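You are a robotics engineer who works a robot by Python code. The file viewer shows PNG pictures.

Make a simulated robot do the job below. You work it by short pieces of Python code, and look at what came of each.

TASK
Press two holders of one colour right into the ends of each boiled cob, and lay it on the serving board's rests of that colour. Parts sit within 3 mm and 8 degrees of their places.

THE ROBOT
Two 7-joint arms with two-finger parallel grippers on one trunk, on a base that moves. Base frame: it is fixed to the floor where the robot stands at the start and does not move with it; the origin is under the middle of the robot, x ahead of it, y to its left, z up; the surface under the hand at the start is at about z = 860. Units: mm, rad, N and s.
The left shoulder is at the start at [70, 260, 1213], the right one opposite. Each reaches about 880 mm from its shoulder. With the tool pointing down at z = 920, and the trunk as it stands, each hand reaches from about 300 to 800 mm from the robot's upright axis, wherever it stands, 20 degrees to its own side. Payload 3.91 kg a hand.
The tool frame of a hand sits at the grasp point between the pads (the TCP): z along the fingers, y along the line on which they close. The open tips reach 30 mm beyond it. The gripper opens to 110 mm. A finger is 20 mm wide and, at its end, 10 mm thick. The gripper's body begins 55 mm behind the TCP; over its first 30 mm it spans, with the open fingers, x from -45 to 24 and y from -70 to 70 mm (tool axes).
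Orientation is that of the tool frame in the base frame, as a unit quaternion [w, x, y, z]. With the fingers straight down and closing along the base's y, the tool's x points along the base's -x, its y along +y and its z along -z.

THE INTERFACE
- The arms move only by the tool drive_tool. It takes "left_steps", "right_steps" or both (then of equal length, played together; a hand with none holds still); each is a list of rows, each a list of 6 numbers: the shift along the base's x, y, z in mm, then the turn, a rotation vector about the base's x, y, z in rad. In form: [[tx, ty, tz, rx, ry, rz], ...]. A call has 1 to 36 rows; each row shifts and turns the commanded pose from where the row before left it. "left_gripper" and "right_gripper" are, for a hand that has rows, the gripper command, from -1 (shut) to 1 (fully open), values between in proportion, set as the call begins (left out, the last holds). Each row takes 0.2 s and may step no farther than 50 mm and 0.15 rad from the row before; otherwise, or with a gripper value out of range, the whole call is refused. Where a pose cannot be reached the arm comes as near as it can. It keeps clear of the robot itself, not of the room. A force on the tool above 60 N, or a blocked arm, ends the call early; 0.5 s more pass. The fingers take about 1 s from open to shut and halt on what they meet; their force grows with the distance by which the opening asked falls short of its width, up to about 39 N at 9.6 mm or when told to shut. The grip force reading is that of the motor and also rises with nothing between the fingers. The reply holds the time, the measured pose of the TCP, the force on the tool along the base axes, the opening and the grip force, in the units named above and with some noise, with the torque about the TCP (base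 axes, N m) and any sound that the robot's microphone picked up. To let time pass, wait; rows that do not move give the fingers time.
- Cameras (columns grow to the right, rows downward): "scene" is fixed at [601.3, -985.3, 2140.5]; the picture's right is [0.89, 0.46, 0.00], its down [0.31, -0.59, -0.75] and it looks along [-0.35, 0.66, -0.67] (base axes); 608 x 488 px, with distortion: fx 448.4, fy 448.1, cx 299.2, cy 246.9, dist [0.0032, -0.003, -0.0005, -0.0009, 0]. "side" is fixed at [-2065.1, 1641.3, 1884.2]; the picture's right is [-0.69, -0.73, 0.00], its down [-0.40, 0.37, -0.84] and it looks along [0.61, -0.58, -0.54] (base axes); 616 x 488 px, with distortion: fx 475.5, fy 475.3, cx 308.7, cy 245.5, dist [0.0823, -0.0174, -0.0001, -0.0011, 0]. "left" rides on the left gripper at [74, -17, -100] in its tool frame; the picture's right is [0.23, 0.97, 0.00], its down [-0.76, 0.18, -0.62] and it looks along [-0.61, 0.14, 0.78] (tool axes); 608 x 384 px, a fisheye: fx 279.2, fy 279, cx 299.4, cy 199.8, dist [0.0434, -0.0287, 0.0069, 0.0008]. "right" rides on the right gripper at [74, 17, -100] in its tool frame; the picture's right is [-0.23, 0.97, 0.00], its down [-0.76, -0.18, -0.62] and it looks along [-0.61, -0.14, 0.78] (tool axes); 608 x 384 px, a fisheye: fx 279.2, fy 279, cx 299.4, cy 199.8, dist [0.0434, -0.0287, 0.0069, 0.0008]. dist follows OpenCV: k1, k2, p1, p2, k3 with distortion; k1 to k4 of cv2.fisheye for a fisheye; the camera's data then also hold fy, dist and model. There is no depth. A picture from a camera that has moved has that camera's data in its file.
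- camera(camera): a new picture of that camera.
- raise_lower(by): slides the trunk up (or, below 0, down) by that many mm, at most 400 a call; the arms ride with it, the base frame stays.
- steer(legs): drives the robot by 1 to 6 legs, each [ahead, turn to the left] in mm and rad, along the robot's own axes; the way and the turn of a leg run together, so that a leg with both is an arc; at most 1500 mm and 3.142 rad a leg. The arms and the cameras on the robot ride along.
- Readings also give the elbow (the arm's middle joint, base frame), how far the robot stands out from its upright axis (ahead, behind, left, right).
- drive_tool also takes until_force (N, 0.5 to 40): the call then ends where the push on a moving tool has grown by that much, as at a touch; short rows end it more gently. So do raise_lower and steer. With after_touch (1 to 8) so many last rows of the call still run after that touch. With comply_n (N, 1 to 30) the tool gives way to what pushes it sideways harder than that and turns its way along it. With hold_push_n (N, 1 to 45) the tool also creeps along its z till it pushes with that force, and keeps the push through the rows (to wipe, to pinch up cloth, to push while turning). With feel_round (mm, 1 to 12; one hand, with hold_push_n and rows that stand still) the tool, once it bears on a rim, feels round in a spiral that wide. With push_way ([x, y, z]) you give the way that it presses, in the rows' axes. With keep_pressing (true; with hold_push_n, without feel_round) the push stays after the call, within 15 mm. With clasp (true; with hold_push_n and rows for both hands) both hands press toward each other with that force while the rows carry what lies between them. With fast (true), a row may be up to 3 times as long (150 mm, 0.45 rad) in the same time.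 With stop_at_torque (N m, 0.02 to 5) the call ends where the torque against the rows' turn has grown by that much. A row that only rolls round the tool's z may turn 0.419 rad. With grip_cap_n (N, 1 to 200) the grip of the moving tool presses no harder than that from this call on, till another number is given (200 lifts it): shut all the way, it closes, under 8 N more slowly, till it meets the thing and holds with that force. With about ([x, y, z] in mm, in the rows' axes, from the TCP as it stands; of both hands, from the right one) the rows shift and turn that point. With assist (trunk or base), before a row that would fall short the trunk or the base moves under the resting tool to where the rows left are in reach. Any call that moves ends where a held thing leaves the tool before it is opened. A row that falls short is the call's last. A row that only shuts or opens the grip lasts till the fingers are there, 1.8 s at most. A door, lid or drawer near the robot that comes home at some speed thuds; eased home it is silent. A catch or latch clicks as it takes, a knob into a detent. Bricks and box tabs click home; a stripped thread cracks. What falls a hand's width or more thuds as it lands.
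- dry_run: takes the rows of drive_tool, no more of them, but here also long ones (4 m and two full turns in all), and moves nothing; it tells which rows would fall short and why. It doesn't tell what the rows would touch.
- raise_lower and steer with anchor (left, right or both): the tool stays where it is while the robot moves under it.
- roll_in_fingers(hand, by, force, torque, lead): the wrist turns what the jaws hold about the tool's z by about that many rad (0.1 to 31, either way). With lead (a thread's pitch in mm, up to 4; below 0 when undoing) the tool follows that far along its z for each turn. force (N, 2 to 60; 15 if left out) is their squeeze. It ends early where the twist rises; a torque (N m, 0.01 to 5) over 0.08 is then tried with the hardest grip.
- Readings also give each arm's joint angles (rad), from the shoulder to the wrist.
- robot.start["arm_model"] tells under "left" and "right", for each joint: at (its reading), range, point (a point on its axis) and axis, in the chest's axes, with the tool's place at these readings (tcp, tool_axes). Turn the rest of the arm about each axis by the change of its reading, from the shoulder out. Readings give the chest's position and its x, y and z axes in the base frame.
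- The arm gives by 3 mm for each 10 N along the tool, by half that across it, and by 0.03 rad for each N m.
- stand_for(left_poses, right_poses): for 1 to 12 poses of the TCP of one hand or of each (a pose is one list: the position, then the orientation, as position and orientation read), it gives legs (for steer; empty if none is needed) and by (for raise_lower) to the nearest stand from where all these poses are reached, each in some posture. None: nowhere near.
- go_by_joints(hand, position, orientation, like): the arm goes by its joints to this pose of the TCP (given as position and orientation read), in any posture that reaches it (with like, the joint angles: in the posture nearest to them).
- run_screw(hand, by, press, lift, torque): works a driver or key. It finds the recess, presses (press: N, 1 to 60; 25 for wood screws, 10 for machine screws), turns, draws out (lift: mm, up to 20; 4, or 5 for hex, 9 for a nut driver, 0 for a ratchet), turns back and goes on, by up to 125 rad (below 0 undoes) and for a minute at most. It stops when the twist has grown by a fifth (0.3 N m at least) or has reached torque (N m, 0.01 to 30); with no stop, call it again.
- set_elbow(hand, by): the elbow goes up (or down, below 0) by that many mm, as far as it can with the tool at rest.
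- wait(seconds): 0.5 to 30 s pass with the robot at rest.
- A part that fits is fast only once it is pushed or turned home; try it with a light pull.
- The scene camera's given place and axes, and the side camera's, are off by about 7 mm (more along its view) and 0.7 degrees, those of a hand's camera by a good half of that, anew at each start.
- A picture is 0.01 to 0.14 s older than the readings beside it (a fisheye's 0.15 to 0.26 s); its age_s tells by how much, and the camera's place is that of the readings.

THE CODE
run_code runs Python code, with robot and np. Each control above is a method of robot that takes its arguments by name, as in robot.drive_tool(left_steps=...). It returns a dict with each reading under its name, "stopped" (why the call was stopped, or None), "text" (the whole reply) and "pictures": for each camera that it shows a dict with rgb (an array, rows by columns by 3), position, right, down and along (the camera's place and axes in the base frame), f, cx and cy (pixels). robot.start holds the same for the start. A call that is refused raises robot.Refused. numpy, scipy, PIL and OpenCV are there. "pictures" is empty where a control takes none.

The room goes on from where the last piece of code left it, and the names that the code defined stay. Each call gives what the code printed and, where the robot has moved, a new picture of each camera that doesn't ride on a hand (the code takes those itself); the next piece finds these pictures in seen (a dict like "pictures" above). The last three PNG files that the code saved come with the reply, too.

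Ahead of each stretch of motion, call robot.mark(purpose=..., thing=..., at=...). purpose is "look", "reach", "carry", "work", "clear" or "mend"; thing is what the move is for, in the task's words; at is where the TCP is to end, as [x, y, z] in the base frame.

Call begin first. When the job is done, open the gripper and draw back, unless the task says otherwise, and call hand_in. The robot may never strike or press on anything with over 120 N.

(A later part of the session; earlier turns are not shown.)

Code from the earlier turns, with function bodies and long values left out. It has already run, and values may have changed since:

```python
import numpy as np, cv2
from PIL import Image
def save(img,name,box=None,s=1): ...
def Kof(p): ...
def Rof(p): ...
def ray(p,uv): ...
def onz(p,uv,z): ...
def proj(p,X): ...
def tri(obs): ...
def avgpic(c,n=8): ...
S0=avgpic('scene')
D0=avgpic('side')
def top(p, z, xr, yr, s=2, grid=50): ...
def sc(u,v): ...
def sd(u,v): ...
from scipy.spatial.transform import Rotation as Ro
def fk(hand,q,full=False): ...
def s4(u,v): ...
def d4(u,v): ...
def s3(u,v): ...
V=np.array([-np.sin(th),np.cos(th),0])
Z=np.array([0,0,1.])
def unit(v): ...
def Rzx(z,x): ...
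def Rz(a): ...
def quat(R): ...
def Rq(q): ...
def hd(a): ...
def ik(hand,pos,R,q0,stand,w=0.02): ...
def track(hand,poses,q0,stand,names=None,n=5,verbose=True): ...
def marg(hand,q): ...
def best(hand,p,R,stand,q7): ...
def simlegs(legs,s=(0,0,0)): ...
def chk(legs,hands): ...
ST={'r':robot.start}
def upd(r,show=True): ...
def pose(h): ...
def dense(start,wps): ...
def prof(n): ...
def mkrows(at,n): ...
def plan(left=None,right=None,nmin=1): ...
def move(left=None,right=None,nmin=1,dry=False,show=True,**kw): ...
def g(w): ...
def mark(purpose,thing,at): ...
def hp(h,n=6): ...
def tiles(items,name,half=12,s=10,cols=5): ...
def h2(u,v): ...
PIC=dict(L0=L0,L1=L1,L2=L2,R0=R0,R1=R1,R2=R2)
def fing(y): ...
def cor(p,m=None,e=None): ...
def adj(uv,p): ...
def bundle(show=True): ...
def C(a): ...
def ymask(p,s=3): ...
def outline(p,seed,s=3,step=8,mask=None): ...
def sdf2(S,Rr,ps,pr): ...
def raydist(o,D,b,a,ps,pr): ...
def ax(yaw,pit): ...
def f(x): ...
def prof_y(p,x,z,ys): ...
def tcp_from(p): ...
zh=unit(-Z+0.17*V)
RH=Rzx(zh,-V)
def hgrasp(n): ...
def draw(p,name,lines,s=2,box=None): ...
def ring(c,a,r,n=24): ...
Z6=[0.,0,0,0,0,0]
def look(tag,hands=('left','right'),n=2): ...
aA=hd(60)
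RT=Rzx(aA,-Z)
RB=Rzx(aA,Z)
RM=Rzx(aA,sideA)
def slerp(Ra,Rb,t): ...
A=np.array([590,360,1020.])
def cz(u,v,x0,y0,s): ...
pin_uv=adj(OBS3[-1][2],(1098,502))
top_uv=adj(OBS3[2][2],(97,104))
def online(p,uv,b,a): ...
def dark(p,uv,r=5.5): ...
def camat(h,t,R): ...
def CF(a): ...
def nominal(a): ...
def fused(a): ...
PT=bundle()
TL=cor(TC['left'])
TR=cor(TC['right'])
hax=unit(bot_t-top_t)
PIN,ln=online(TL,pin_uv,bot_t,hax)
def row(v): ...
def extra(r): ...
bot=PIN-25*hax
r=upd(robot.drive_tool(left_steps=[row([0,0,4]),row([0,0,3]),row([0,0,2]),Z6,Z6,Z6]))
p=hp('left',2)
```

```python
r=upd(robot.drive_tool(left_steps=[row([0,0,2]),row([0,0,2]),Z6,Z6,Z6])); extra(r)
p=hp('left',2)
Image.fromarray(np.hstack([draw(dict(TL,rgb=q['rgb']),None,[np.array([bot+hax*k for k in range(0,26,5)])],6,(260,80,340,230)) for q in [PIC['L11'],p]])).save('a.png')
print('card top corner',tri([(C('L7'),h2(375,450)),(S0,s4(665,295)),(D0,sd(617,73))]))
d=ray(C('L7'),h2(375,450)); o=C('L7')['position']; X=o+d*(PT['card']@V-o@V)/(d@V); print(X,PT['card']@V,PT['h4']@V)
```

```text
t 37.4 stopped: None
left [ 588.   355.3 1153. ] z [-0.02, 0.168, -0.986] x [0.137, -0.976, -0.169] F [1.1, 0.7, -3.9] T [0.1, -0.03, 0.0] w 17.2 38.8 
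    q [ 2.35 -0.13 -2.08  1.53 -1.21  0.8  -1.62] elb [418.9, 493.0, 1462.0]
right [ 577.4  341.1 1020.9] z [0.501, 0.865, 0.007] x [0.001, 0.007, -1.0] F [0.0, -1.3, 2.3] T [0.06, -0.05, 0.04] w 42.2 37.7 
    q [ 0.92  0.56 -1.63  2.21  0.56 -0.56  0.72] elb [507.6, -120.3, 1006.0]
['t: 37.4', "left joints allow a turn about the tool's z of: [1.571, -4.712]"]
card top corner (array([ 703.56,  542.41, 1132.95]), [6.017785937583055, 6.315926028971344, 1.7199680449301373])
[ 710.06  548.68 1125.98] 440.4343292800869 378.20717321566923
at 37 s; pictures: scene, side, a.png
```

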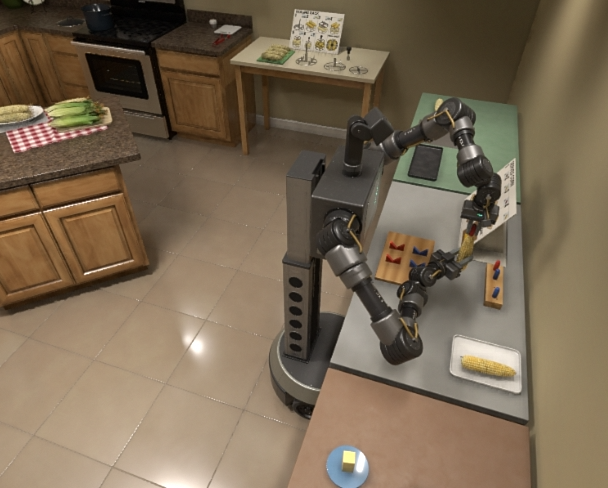

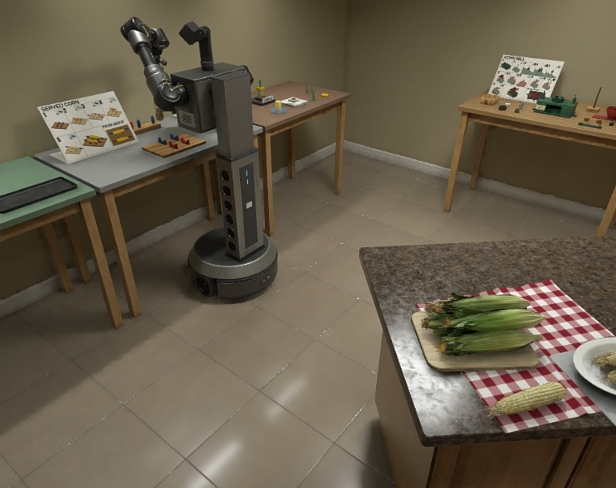

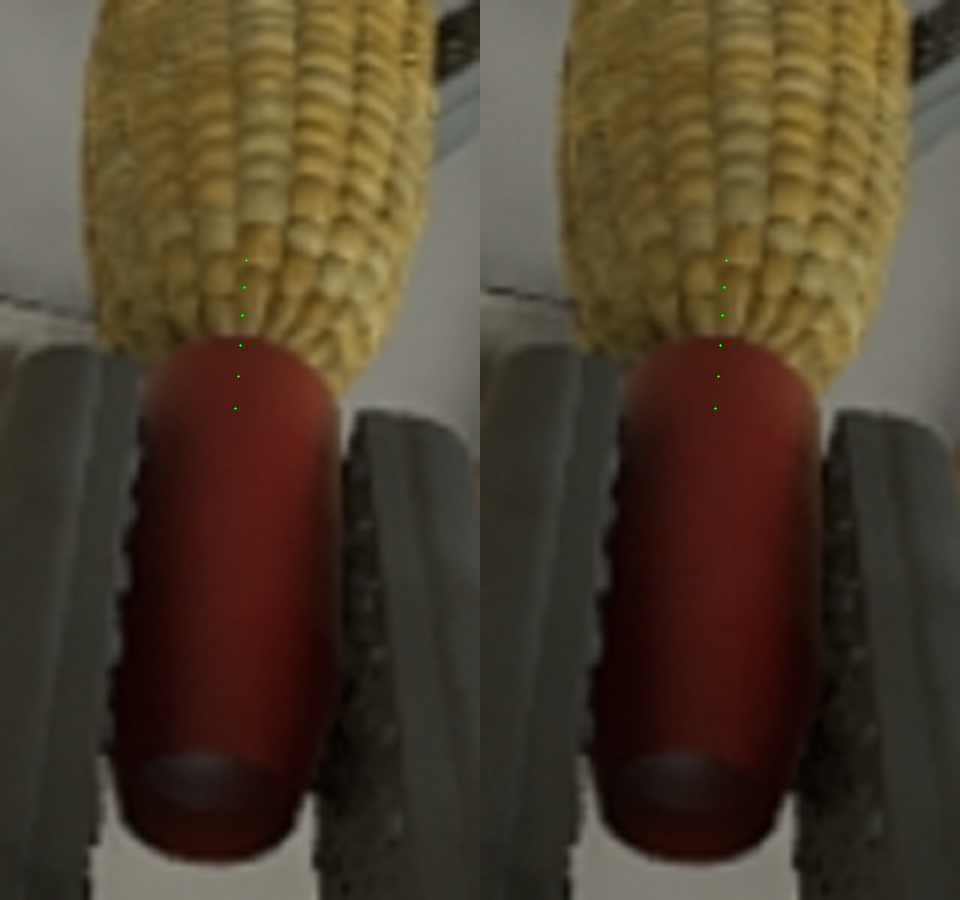

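```python
GREL=fused('L5')[0]-PT['h2']; print(GREL, hgrasp('h2')-PT['h2'])
ROFF=np.array([0.1,0.2,0.8])
def hgr(n): return PT[n]-24.6*Z-17*zh-ROFF
pH=hgr('h4'); AB=A+[0,0,25]
mark('clear','red holder',pose('left')[0]+42*V)
upd(robot.drive_tool(left_steps=[Z6],left_gripper=g(36)),False)
print(ST['r']['left_grip_width'])
pl,Rl=pose('left'); pr,Rr=pose('right')
LW=[(pl+42*V,None,2),((680,455,1090),RH,1.5),(pH+[0,0,60],None,2),(pH,None,3)]
RW=[(pr+[0,0,0.01],None,1.4e4),(pr+[0,0,20],RM),(AB-21*aA,RB)]
a=plan(LW,RW); p1=pl.copy(); p2=pr.copy(); R2_=Rr.copy()
for u,v in zip(a['left_steps'],a['right_steps']):
    p1+=u[:3]; p2+=v[:3]; R2_=Ro.from_rotvec(v[3:]).as_matrix()@R2_
    cob=np.array([p2+R2_@[x,0,20] for x in np.linspace(-143,72,12)])
    hand=np.array([p1+Rl@q for q in [[0,23,30],[0,-23,30],[0,25,0],[0,-25,0],[85,-17,-85],[24,70,-55],[24,0,-55],[-45,70,-55],[0,0,-190],[0,0,-268]]])
    D=np.linalg.norm(cob[:,None]-hand,axis=2)
    print(p1.round(),cob[0].round(),round(D.min()),np.unravel_index(D.argmin(),D.shape)[1])
move(left=LW,right=RW,dry=True)
```

```text
[ 1.35 -2.74 -8.96] [ 0.41 -2.82 -8.97]
36.4
[ 587.  359. 1152.] [ 588.  359. 1163.] 23 1
[ 585.  367. 1152.] [ 588.  359. 1163.] 25 1
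[ 583.  377. 1152.] [ 588.  359. 1163.] 31 3
[ 582.  386. 1152.] [ 588.  359. 1163.] 37 3
[ 582.  394. 1152.] [ 588.  359. 1163.] 40 6
[ 583.  402. 1152.] [ 588.  359. 1163.] 40 6
[ 588.  409. 1150.] [ 588.  359. 1163.] 41 6
[ 596.  415. 1146.] [ 588.  359. 1163.] 43 6
[ 607.  422. 1140.] [ 588.  359. 1163.] 47 6
[ 619.  428. 1134.] [ 588.  359. 1163.] 48 5
[ 632.  434. 1127.] [ 588.  359. 1163.] 41 5
[ 645.  439. 1119.] [ 588.  359. 1163.] 39 5
[ 657.  444. 1111.] [ 588.  359. 1163.] 43 5
[ 668.  449. 1103.] [ 588.  359. 1163.] 51 5
[ 676.  453. 1095.] [ 578.  364. 1163.] 57 5
[ 682.  456. 1087.] [ 561.  374. 1161.] 67 5
[ 686.  460. 1080.] [ 545.  384. 1157.] 77 5
[ 690.  463. 1071.] [ 529.  393. 1150.] 87 5
[ 694.  466. 1063.] [ 514.  401. 1142.] 94 5
[ 698.  470. 1053.] [ 501.  409. 1131.] 99 5
[ 702.  473. 1044.] [ 490.  416. 1119.] 102 5
[ 705.  475. 1035.] [ 480.  421. 1105.] 103 5
[ 708.  478. 1025.] [ 473.  425. 1089.] 102 5
[ 710.  480. 1016.] [ 467.  429. 1072.] 102 5
[ 712.  481. 1007.] [ 464.  430. 1054.] 101 5
[713. 483. 999.] [ 464.  431. 1035.] 101 5
[714. 483. 991.] [ 466.  430. 1016.] 101 5
[714. 483. 983.] [470. 427. 997.] 102 5
[714. 483. 976.] [476. 423. 979.] 104 5
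[714. 483. 969.] [485. 418. 963.] 105 5
[714. 483. 963.] [496. 412. 948.] 106 5
[714. 483. 956.] [509. 405. 934.] 106 5
[714. 483. 950.] [523. 397. 923.] 106 5
[714. 483. 944.] [538. 388. 914.] 106 5
[714. 483. 938.] [555. 379. 907.] 104 5
[714. 483. 932.] [572. 369. 903.] 103 5
[714. 483. 929.] [584. 362. 902.] 101 5
[714. 483. 927.] [590. 359. 902.] 101 5
Traceback (most recent call last):
  File "code39", line 19, in <module>
    move(left=LW,right=RW,dry=True)
    ~~~~^^^^^^^^^^^^^^^^^^^^^^^^^^^
  File "code12", line 40, in move
    t=robot.dry_run(**a)['text']
      ~~~~~~~~~~~~~^^^^^
Refused: the rows must be a list of 1 to 36 entries
at 39 s; pictures: scene, side
```

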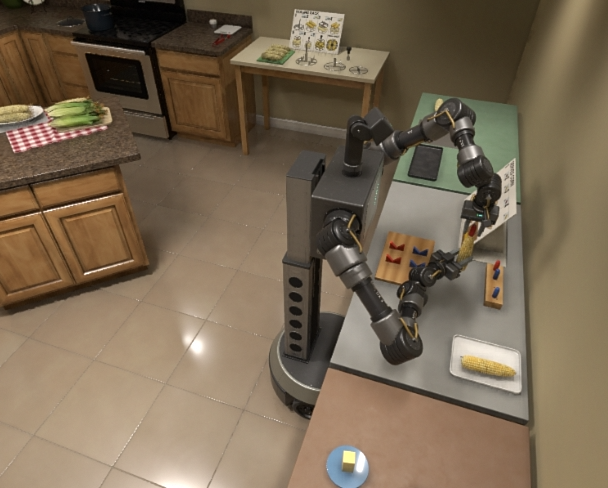

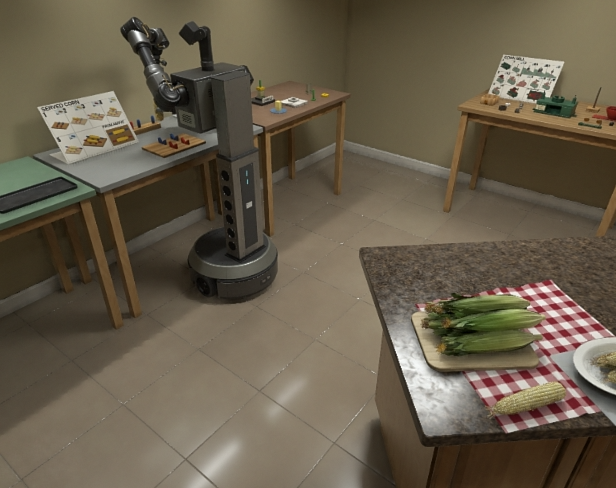

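```python
def rollrows(axis,ang,n):
    u=np.diff(prof(n)); return [[0.,0.,0.]+[float(v) for v in axis*ang*k] for k in u]
def two_part(LW,n1,n2,ang,**kw):
    at,_=dense(pose('left'),LW); rows=mkrows(at,n1+n2)
    pr,Rr=pose('right'); rr=[Z6]*n1+rollrows(aA,ang,n2)
    p1,Rl=pose('left'); R2_=Rr.copy(); dm=[]
    for u,v in zip(rows,rr):
        p1=p1+u[:3]; R2_=Ro.from_rotvec(v[3:]).as_matrix()@R2_
        cob=np.array([pr+R2_@[x,0,20] for x in np.linspace(-143,72,12)])
        hand=np.array([p1+Rl@q for q in [[0,23,30],[0,-23,30],[0,25,0],[0,-25,0],[85,-17,-85],[24,70,-55],[24,35,-55],[24,0,-55],[-45,70,-55],[0,0,-190],[0,0,-268]]])
        dm.append(round(np.linalg.norm(cob[:,None]-hand,axis=2).min()))
    print(dm,'final x',R2_[:,0],'max step',max(np.linalg.norm(u[:3]) for u in rows))
    t=robot.dry_run(left_steps=rows,right_steps=rr)['text']; print(t)
    assert 'every row is in reach' in t and min(dm[4:])>36
    return upd(robot.drive_tool(left_steps=rows,right_steps=rr,**kw))
sgn=np.sign(Ro.from_matrix(RM@RT.T).as_rotvec()@aA); print(sgn)
pl,Rl=pose('left')
LW=[(pl+42*V,None,2),((676,452,1128),RH,1.2),(pH+[0,0,70],None,1.6),(pH,None,3)]
mark('reach','red holder',pH)
r=two_part(LW,7,12,sgn*np.pi); extra(r)
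look('12',hands=('left',),n=1)
t,R=fused('L12')
draw(C('L12'),'a.png',[np.vstack([ring(PT[n],Z,6.5) for n in ['h3','h4']]),np.array([t+17*R[:,2]+Z*k for k in range(-22,25,2)])],3,(150,0,450,300));
```

```text
-1.0
[23, 31, 40, 45, 47, 50, 61, 75, 93, 109, 112, 108, 103, 101, 103, 104, 104, 103, 102] final x [0. 0. 1.] max step 38.947702412503794
every row is in reach
t 43.5 stopped: None
left [713.7 483.6 928.6] z [-0.028, 0.163, -0.986] x [0.145, -0.976, -0.166] F [-0.7, -0.2, 0.5] T [0.01, -0.02, 0.01] w 36.4 0.0 
    q [ 1.79 -0.06 -2.31  1.03 -1.17  0.49 -2.06] elb [510.5, 536.7, 1270.3]
right [ 579.7  342.9 1020.7] z [0.499, 0.866, -0.004] x [0.004, 0.002, 1.0] F [0.6, 0.3, -2.6] T [-0.04, 0.0, -0.02] w 42.2 37.9 
    q [ 1.02  0.56 -1.77  2.21  0.65 -0.58 -2.4 ] elb [523.3, -116.4, 1030.9]
['t: 43.5', "left joints allow a turn about the tool's z of: [1.047, -5.236]", "right joints allow a turn about the tool's z of: [5.411, -0.524]"]
left reading [713.6 483.7 928.6] from cam [713.92 484.18 931.16] F [-0.9  0.3  0.2] T [-0.01, -0.02, 0.03] w 36.4 spread [0. 0. 0.] [0. 0. 0.]
at 44 s; pictures: scene, side, a.png
```

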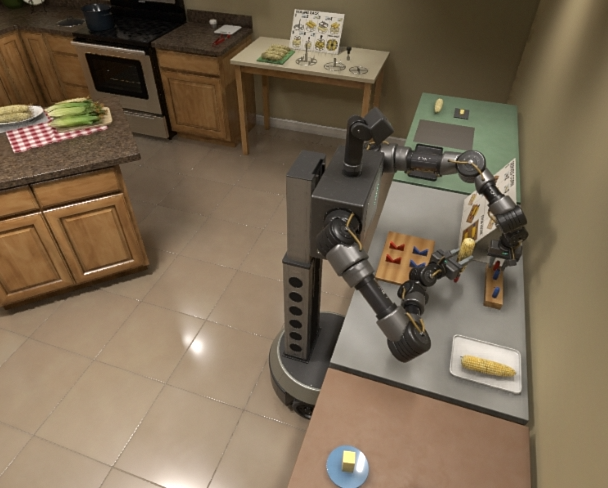

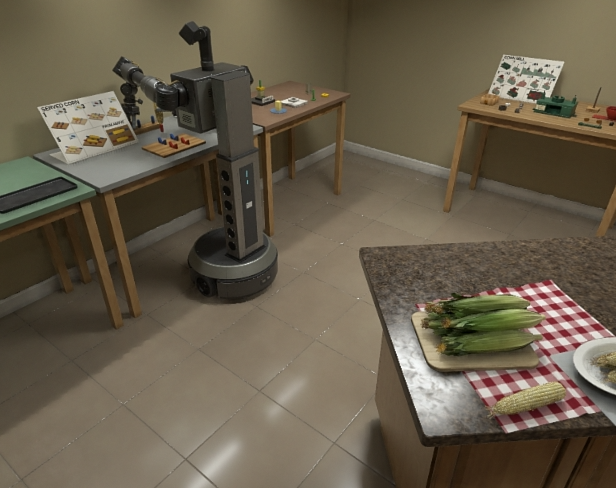

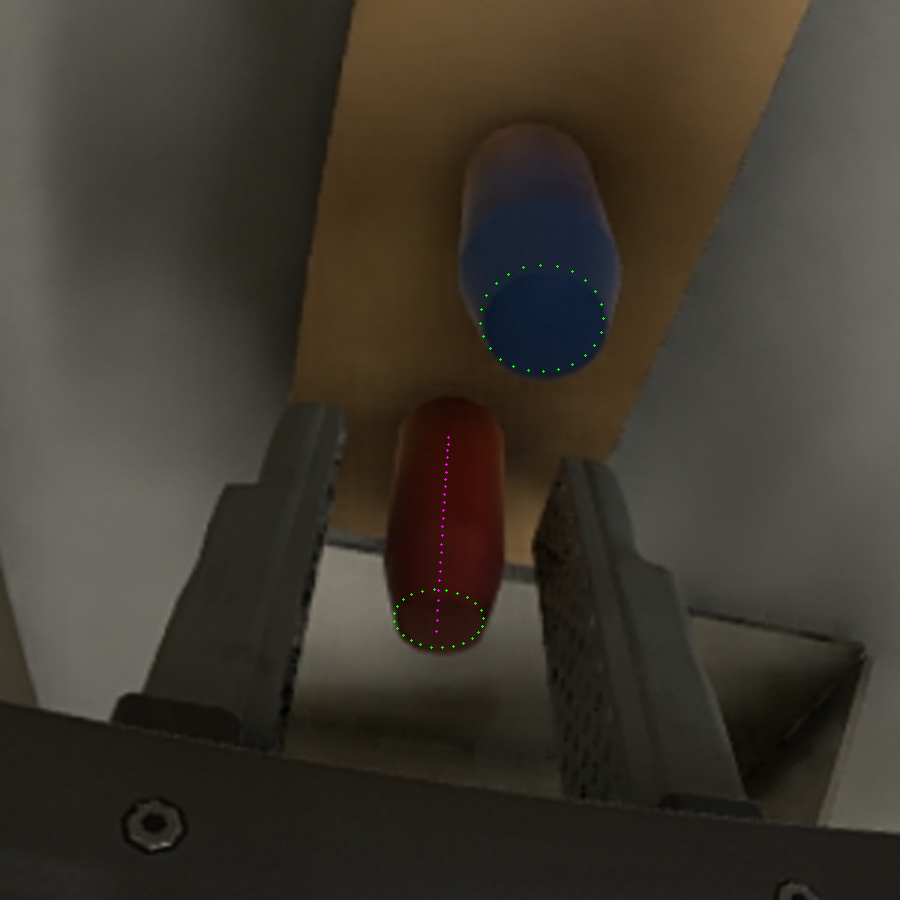

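```python
def clearance(LW,xs=(-143,72)):
    a=plan(LW); p1,Rl=pose('left'); pr,Rr=pose('right'); dm=[]
    cob=np.array([pr+Rr@[x,0,20] for x in np.linspace(xs[0],xs[1],25)]+[pr+Rr@[80,17,-100]])
    for u in a['left_steps']:
        p1=p1+u[:3]
        hand=np.array([p1+Rl@q for q in [PIN,[0,19,30],[0,-19,30],[85,-17,-85],[24,70,-55],[24,35,-55],[24,0,-55],[-45,70,-55]]])
        dm.append(round(np.linalg.norm(cob[:,None]-hand,axis=2).min()))
    return dm
upd(robot.drive_tool(left_steps=[row([-0.3,0,-1.5]),Z6,Z6,Z6],left_gripper=-1))
L13=hp('left',2)
assert 15<ST['r']['left_grip_width']<19 and ST['r']['left_grasp_force']>30
t,R=fused('R5'); BUTT=R.T@(PT['c1']-t); print(BUTT)
pl,Rl=pose('left'); pr,Rr=pose('right'); Hk=pr+Rr@BUTT; pT=Hk+[0,0,8]-Rl@PIN
LW=[(pl+[0,0,36],None,3.5),((692,455,1085),None),(pT+[42,35,10],None),(pT,None,1.5)]
cl=clearance(LW); print(cl,pT); assert min(cl[:-4])>40
mark('carry','red holder',pT)
move(left=LW)
look('14',n=1)
tl,Rl=fused('L14')
draw(C('L14'),'a.png',[np.array([tl+Rl@PIN-Z*k for k in (0,4,8,12)])],8,(250,60,350,160));
save(PIC['R14']['rgb'],'b.png',None,2)
```

```text
t 44.9 stopped: None
left [712.8 484.5 928.7] z [-0.026, 0.162, -0.986] x [0.145, -0.976, -0.164] F [0.4, 0.5, 2.4] T [0.04, 0.0, 0.02] w 17.4 39.1 
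    q [ 1.79 -0.06 -2.31  1.04 -1.17  0.48 -2.05] elb [512.1, 538.7, 1273.1]
right [ 579.5  343.  1020.9] z [0.5, 0.866, -0.002] x [0.003, 0.0, 1.0] F [0.1, 0.5, -2.6] T [-0.06, 0.0, -0.02] w 42.2 38.1 
    q [ 1.02  0.56 -1.77  2.21  0.65 -0.58 -2.4 ] elb [524.0, -117.3, 1029.2]
[72.39  0.28 20.55]
[101, 101, 101, 101, 95, 81, 77, 91, 80, 58, 32, 15, 8] [ 590.87  357.75 1163.32]
t 47.9 stopped: None
left [ 591.3  355.6 1161.8] z [-0.028, 0.163, -0.986] x [0.145, -0.976, -0.166] F [-0.7, -0.3, 0.2] T [-0.02, -0.02, 0.04] w 17.4 39.3 
    q [ 2.36 -0.13 -2.09  1.5  -1.22  0.83 -1.65] elb [415.4, 489.6, 1466.4]
right [ 579.6  342.9 1020.9] z [0.498, 0.867, -0.002] x [0.003, 0.0, 1.0] F [-0.4, -0.3, -3.0] T [-0.06, 0.03, 0.02] w 42.2 37.7 
    q [ 1.02  0.56 -1.77  2.21  0.65 -0.58 -2.4 ] elb [522.5, -116.5, 1027.7]
left reading [ 591.7  355.7 1161.9] from cam [ 591.39  357.58 1162.18] F [ 0.4  0.1 -0.2] T [0.0, 0.01, 0.02] w 17.4 spread [0. 0. 0.] [0. 0. 0.]
right reading [ 579.6  342.9 1020.8] from cam [ 579.39  342.93 1020.11] F [-0.4  0.  -1.4] T [-0.04, 0.0, 0.02] w 42.2 spread [0. 0. 0.] [0. 0. 0.]
at 48 s; pictures: scene, side, a.png, b.png
```

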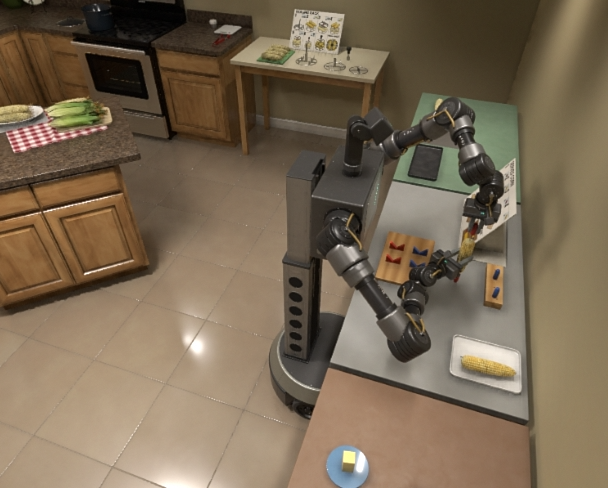

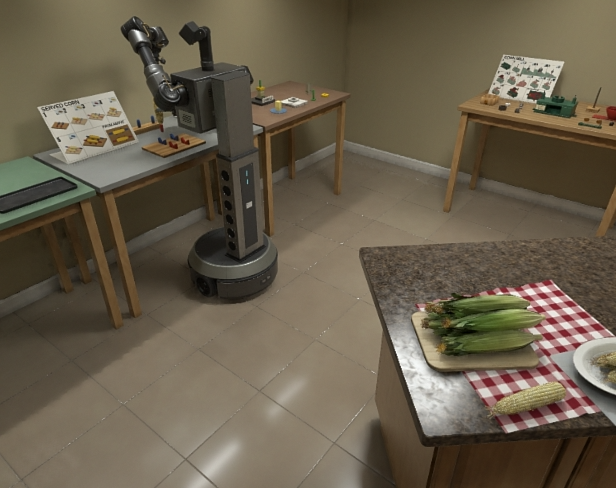

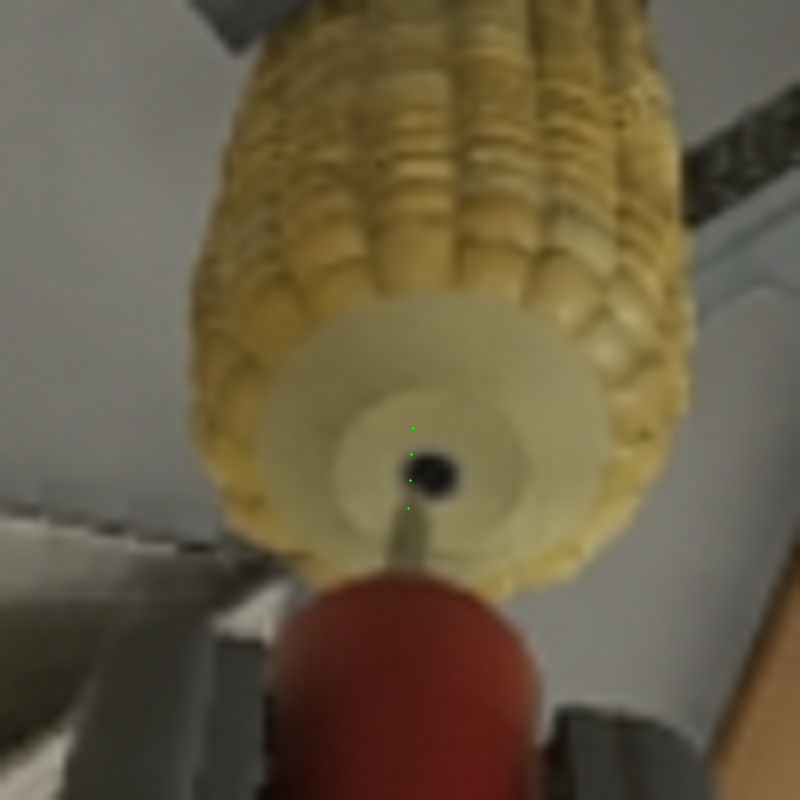

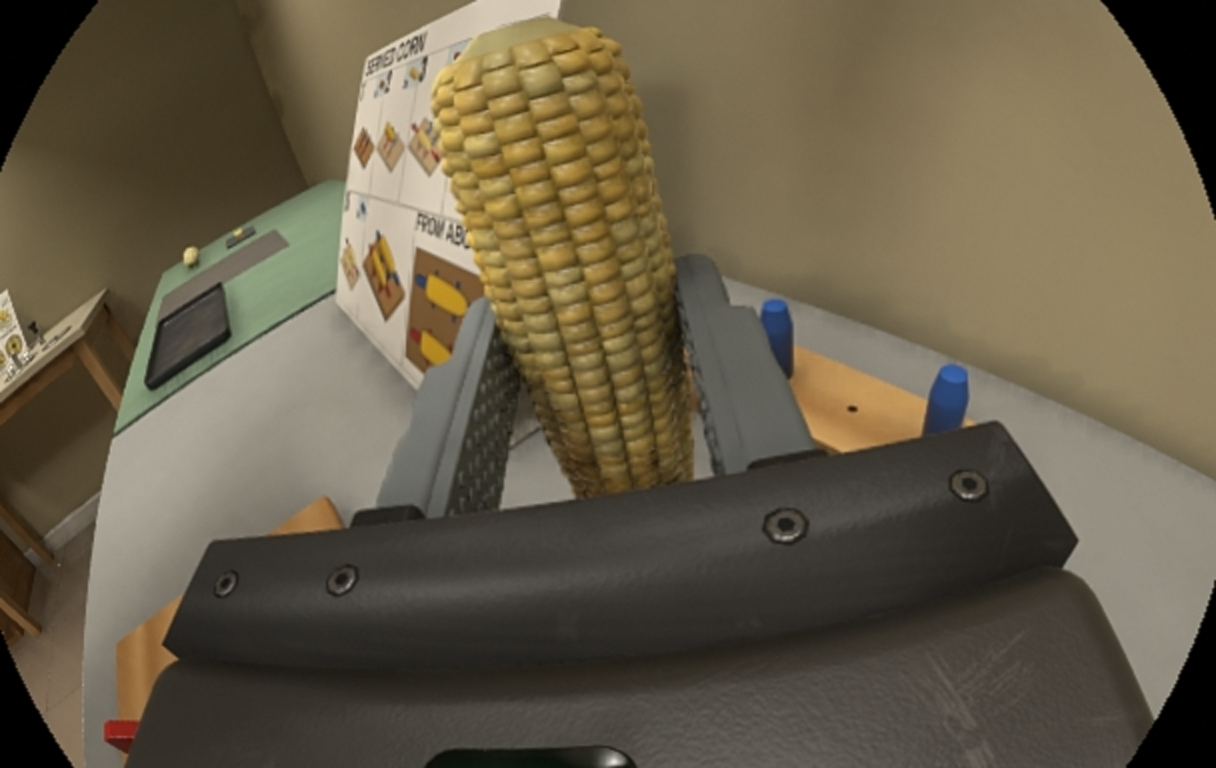

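```python
def hmask(p,col,s=4):
    im=cv2.resize(p['rgb'],None,fx=s,fy=s,interpolation=cv2.INTER_CUBIC).astype(float); r_,g_,b_=im[...,0],im[...,1],im[...,2]
    m=((r_-g_)/(r_+g_+6)>0.2) if col=='red' else ((b_-r_)/(b_+r_+6)>0.12)
    return cv2.morphologyEx(m.astype(np.uint8),cv2.MORPH_CLOSE,np.ones((5,5),np.uint8))
tiles([(PIC['L8'],pin_uv,'L8 pin'),(PIC['L14'],pin_uv,'L14 pin'),(PIC['L8'],top_uv,'L8 top'),(PIC['L14'],top_uv,'L14 top'),(L13,top_uv,'L13 top'),(PIC['L12'],top_uv,'L12 top')],'a.png',half=20,s=10,cols=3)
uv14,rad=dark(PIC['L14'],cz(430,474,250,60,8)); print(uv14,rad)
t,R=fused('R14'); Hk=t+R@BUTT; print('kin',Hk,'ray',onz(C('L14'),uv14,Hk[2]),'old pin',tl+Rl@PIN)
```

```text
[303.27 119.07] 2.947967216962797
kin [ 590.55  360.61 1093.23] ray [ 588.92  360.56 1093.23] old pin [ 590.87  359.64 1100.43]
at 48 s; pictures: a.png
```

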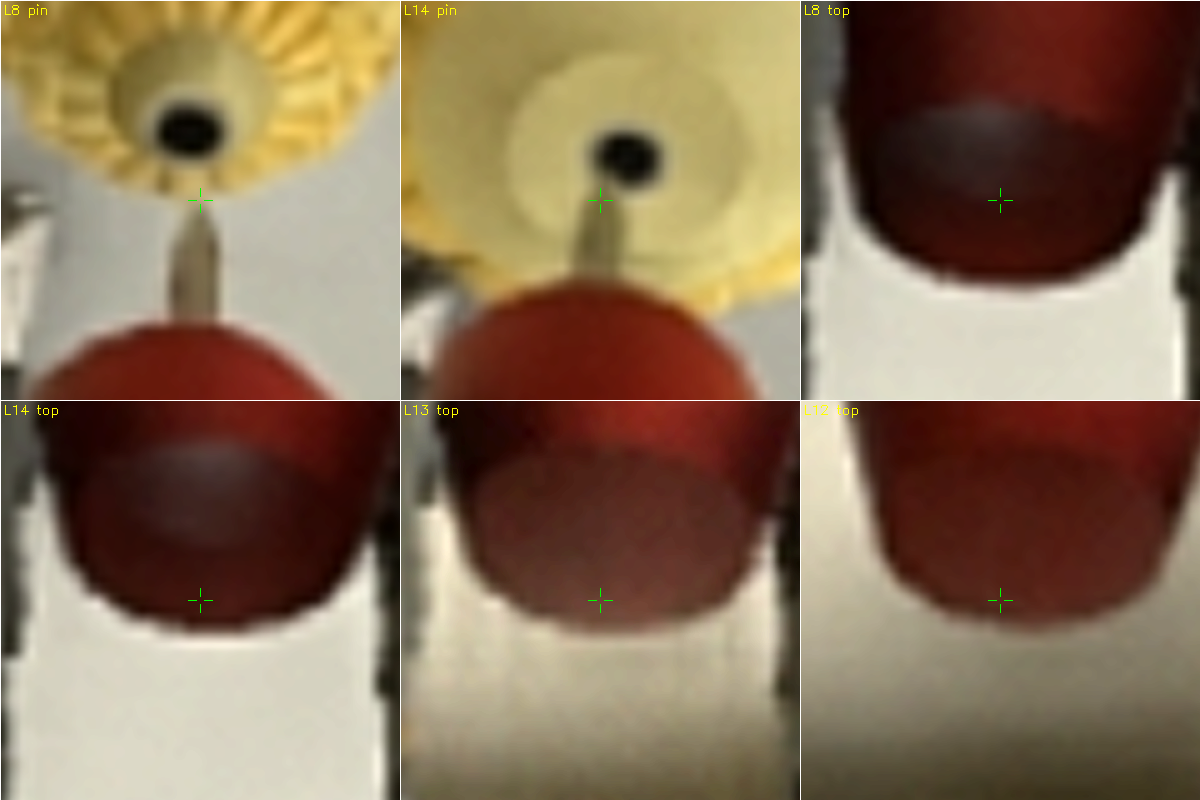

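```python
xp=unit(np.cross([0,1,0],hax)); PIN2=PIN+2.5*hax+0.95*xp+[0,0.1,0]
print(xp,proj(TL,PIN2)-pin_uv)
H=onz(C('L14'),uv14,Hk[2]); d=H-(tl+Rl@PIN2); print(d)
mark('work','red holder',pose('left')[0]+d-[0,0,25])
r=upd(robot.drive_tool(left_steps=[row([d[0],d[1],d[2]+2.5]),row([0,0,-2]),row([0,0,-2]),row([0,0,-1.5])],until_force=3))
look('15',n=1)
save(PIC['L15']['rgb'],'a.png',(250,70,350,170),7)
draw(dict(TR,rgb=PIC['R15']['rgb']),'b.png',[np.array([BUTT+[k,0,0] for k in (0,2,4)])],10,(220,0,310,40));
```

```text
[ 0.99  0.   -0.17] [ 0.66 -3.37]
[-1.97  1.87 -4.7 ]
t 49.6 stopped: None
left [ 590.1  356.8 1153.5] z [-0.029, 0.162, -0.986] x [0.145, -0.976, -0.164] F [0.4, 0.9, 0.0] T [0.01, 0.02, -0.02] w 17.4 38.8 
    q [ 2.35 -0.12 -2.08  1.52 -1.22  0.81 -1.63] elb [420.7, 494.8, 1464.1]
right [ 579.6  343.  1020.8] z [0.499, 0.867, -0.003] x [0.006, 0.0, 1.0] F [-0.4, 0.0, -2.4] T [0.0, 0.03, -0.02] w 42.2 38.1 
    q [ 1.02  0.56 -1.77  2.21  0.65 -0.58 -2.4 ] elb [522.5, -116.5, 1027.7]
left reading [ 590.1  356.8 1153.6] from cam [ 589.95  358.86 1155.39] F [ 0.9 -0.3  0.1] T [-0.02, -0.03, 0.01] w 17.4 spread [0. 0. 0.] [0. 0. 0.]
right reading [ 579.6  343.  1020.8] from cam [ 579.39  342.93 1020.1 ] F [-0.1 -0.2 -1.9] T [-0.04, 0.01, 0.0] w 42.2 spread [0. 0. 0.] [0. 0. 0.]
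at 50 s; pictures: scene, side, a.png, b.png
```

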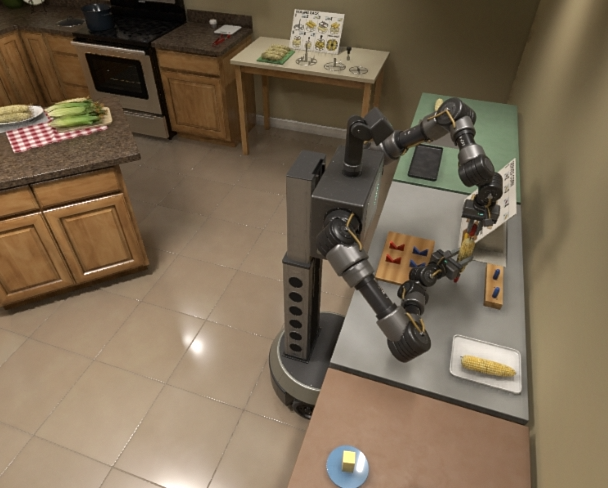

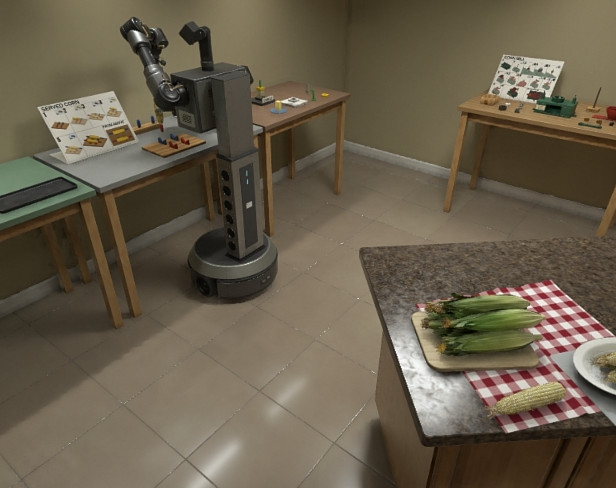

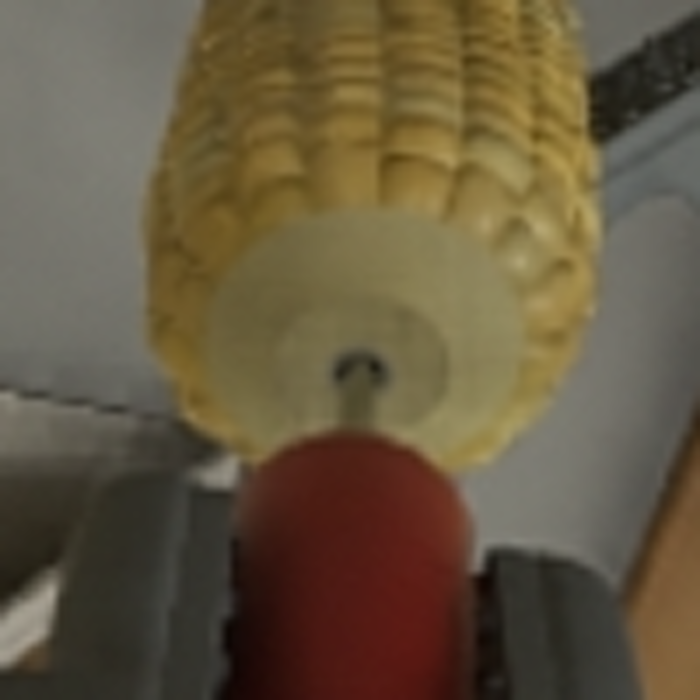

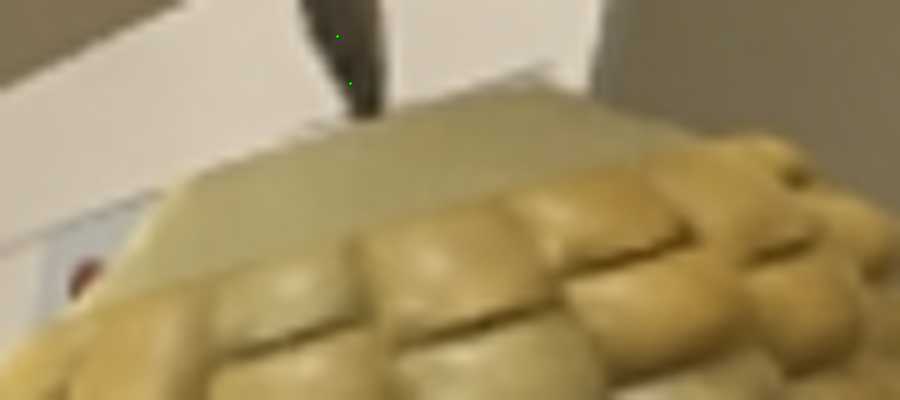

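```python
r=upd(robot.drive_tool(left_steps=[row(0.9*V-1.0*Z),row([0,0,-2])]+[row([0,0,-3])]*7+[row([0,0,-2])]*4+[row([0,0,-1.5])],until_force=22)); extra(r)
look('16',n=1)
save(PIC['L16']['rgb'],'a.png',(240,70,360,240),5)
draw(dict(TR,rgb=PIC['R16']['rgb']),'b.png',[np.array([BUTT+[k,0,0] for k in (0,2,4)])],10,(220,0,310,40));
```

```text
t 53.2 stopped: None
left [ 589.4  358.9 1127.3] z [-0.028, 0.161, -0.987] x [0.146, -0.976, -0.163] F [-0.1, 0.1, 16.4] T [-0.04, 0.06, 0.05] w 17.4 39.1 
    q [ 2.3  -0.11 -2.07  1.57 -1.19  0.74 -1.58] elb [431.8, 499.9, 1447.2]
right [ 578.4  342.6 1016.6] z [0.499, 0.867, -0.011] x [0.008, 0.008, 1.0] F [0.4, -1.3, -18.3] T [-0.19, 0.13, -0.04] w 42.2 37.8 
    q [ 1.02  0.56 -1.78  2.2   0.65 -0.58 -2.4 ] elb [523.4, -118.2, 1030.7]
['t: 53.2', "left joints allow a turn about the tool's z of: [1.571, -4.538]", 'heard: snap']
left reading [ 589.4  358.7 1127.6] from cam [ 588.3   360.71 1128.5 ] F [-0.3  1.2 16.5] T [-0.01, 0.07, 0.03] w 17.4 spread [0. 0. 0.] [0. 0. 0.]
right reading [ 578.5  342.5 1017. ] from cam [ 577.83  341.76 1016.83] F [ -0.5   0.2 -19.9] T [-0.26, 0.17, 0.01] w 42.2 spread [0. 0. 0.] [0. 0. 0.]
at 54 s; pictures: scene, side, a.png, b.png
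```

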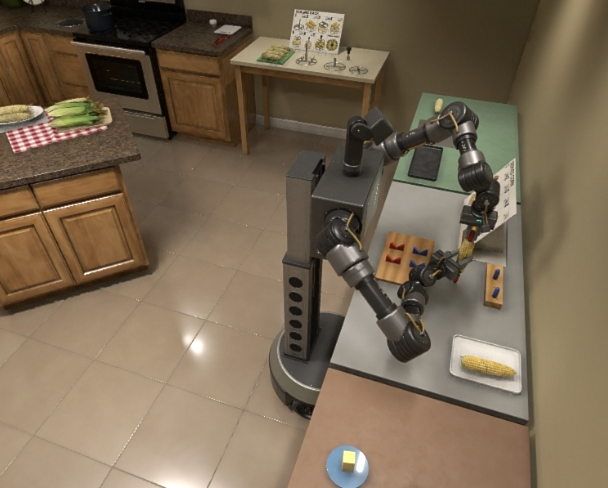

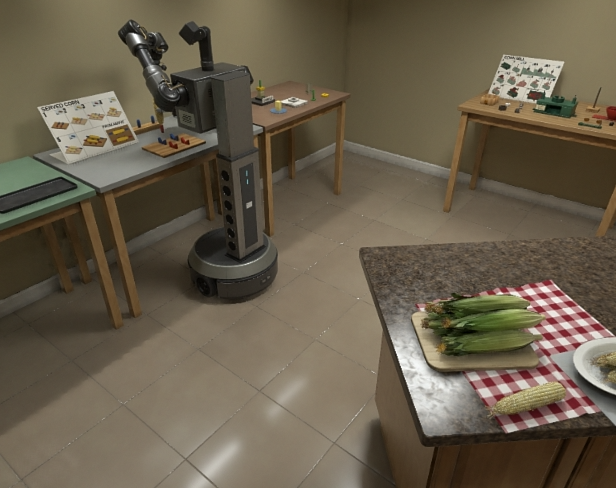

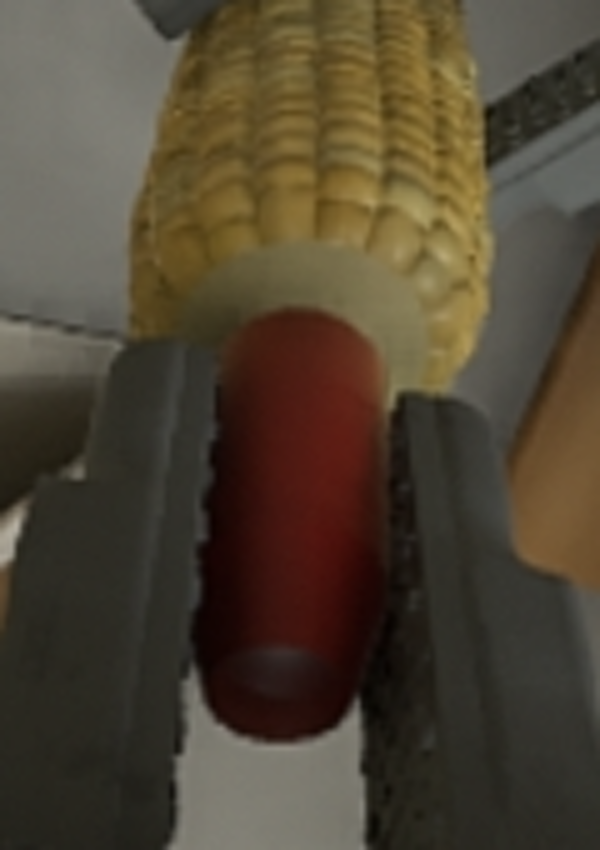

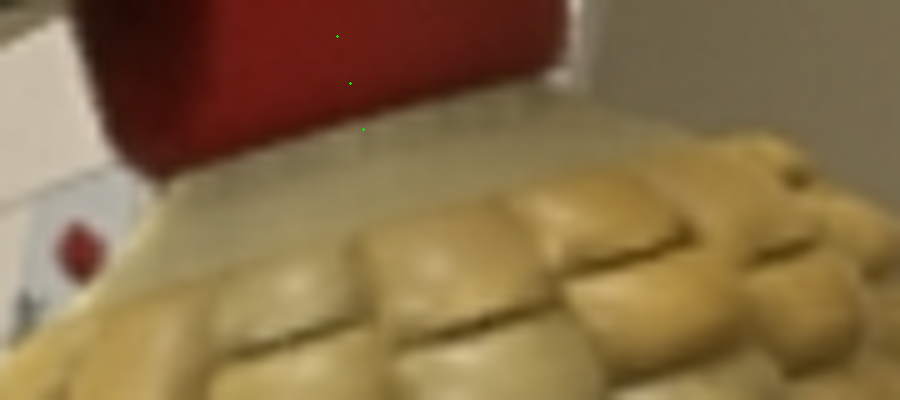

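```python
mark('work','red holder',pose('left')[0]+[0,0,5])
r=upd(robot.drive_tool(left_steps=[row([0,0,5]),row([0,0,4]),row([0,0,2.5]),row([0,0,2]),Z6,Z6,Z6])); extra(r)
p=hp('right',2)
draw(dict(TR,rgb=p['rgb']),'a.png',[np.array([BUTT+[k,0,0] for k in (0,2,4)])],10,(220,0,310,40))
bu=unit(PT['bFR']-PT['bNR']); bv=unit(PT['bFL']-PT['bFR']); print(np.degrees(np.arctan2(bu[1],bu[0])),np.degrees(np.arctan2(-bv[0],bv[1])),np.linalg.norm(PT['bFR']-PT['bNR']),np.linalg.norm(PT['bFL']-PT['bFR']))
BC=(PT['bFL']+PT['bNR'])/2; print(BC)
def restpoly(x,i,j):
    cx,cy,yaw,du,dv,hw,ht,fl,hn,tk=x[:10]; u=hd(yaw); v=np.cross(Z,u); c=np.array([cx,cy,BC[2]])+i*du*u+j*dv*v
    pr_=[(-hw,0),(hw,0),(hw,ht),(hw-fl,ht),(0,hn),(-hw+fl,ht),(-hw,ht)]
    return [np.array([c+a*u+b*Z+s_*tk/2*v for a,b in pr_]) for s_ in (-1,1)]
def edges(x):
    E_=[]
    for i in (-1,1):
        for j in (-1,1):
            a,b=restpoly(x,i,j); E_+= [a,b]
    return np.vstack(E_)
xr=np.array([BC[0],BC[1],8.8,48,42,29,29,6,12,12])
ims=[]
for a in ['L0','L1','L2','L3','L7','L8']:
    c=proj(C(a),BC+[0,0,15]).astype(int); c[1]=max(c[1],80); c[0]=min(c[0],528)
    ims.append(draw(C(a),None,[edges(xr)],3,(c[0]-80,c[1]-80,c[0]+80,c[1]+80)))
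Image.fromarray(np.vstack([np.hstack(ims[:3]),np.hstack(ims[3:])])).save('b.png')
```

```text
t 55.2 stopped: None
left [ 589.8  357.9 1132.6] z [-0.029, 0.162, -0.986] x [0.143, -0.976, -0.164] F [-1.9, -1.0, -4.7] T [-0.05, 0.01, 0.01] w 17.4 39.5 
    q [ 2.31 -0.11 -2.08  1.56 -1.2   0.75 -1.59] elb [430.7, 500.0, 1451.5]
right [ 579.3  343.8 1022.1] z [0.499, 0.866, 0.002] x [0.004, -0.004, 1.0] F [0.5, 1.5, 2.7] T [-0.04, -0.02, -0.01] w 42.2 37.6 
    q [ 1.02  0.55 -1.77  2.21  0.65 -0.58 -2.4 ] elb [525.4, -119.0, 1030.1]
['t: 55.2', "left joints allow a turn about the tool's z of: [1.571, -4.538]"]
8.629464948930767 8.950760231300066 197.71213131083766 297.16201523598545
[379.43 401.32 875.35]
at 55 s; pictures: scene, side, a.png, b.png
```

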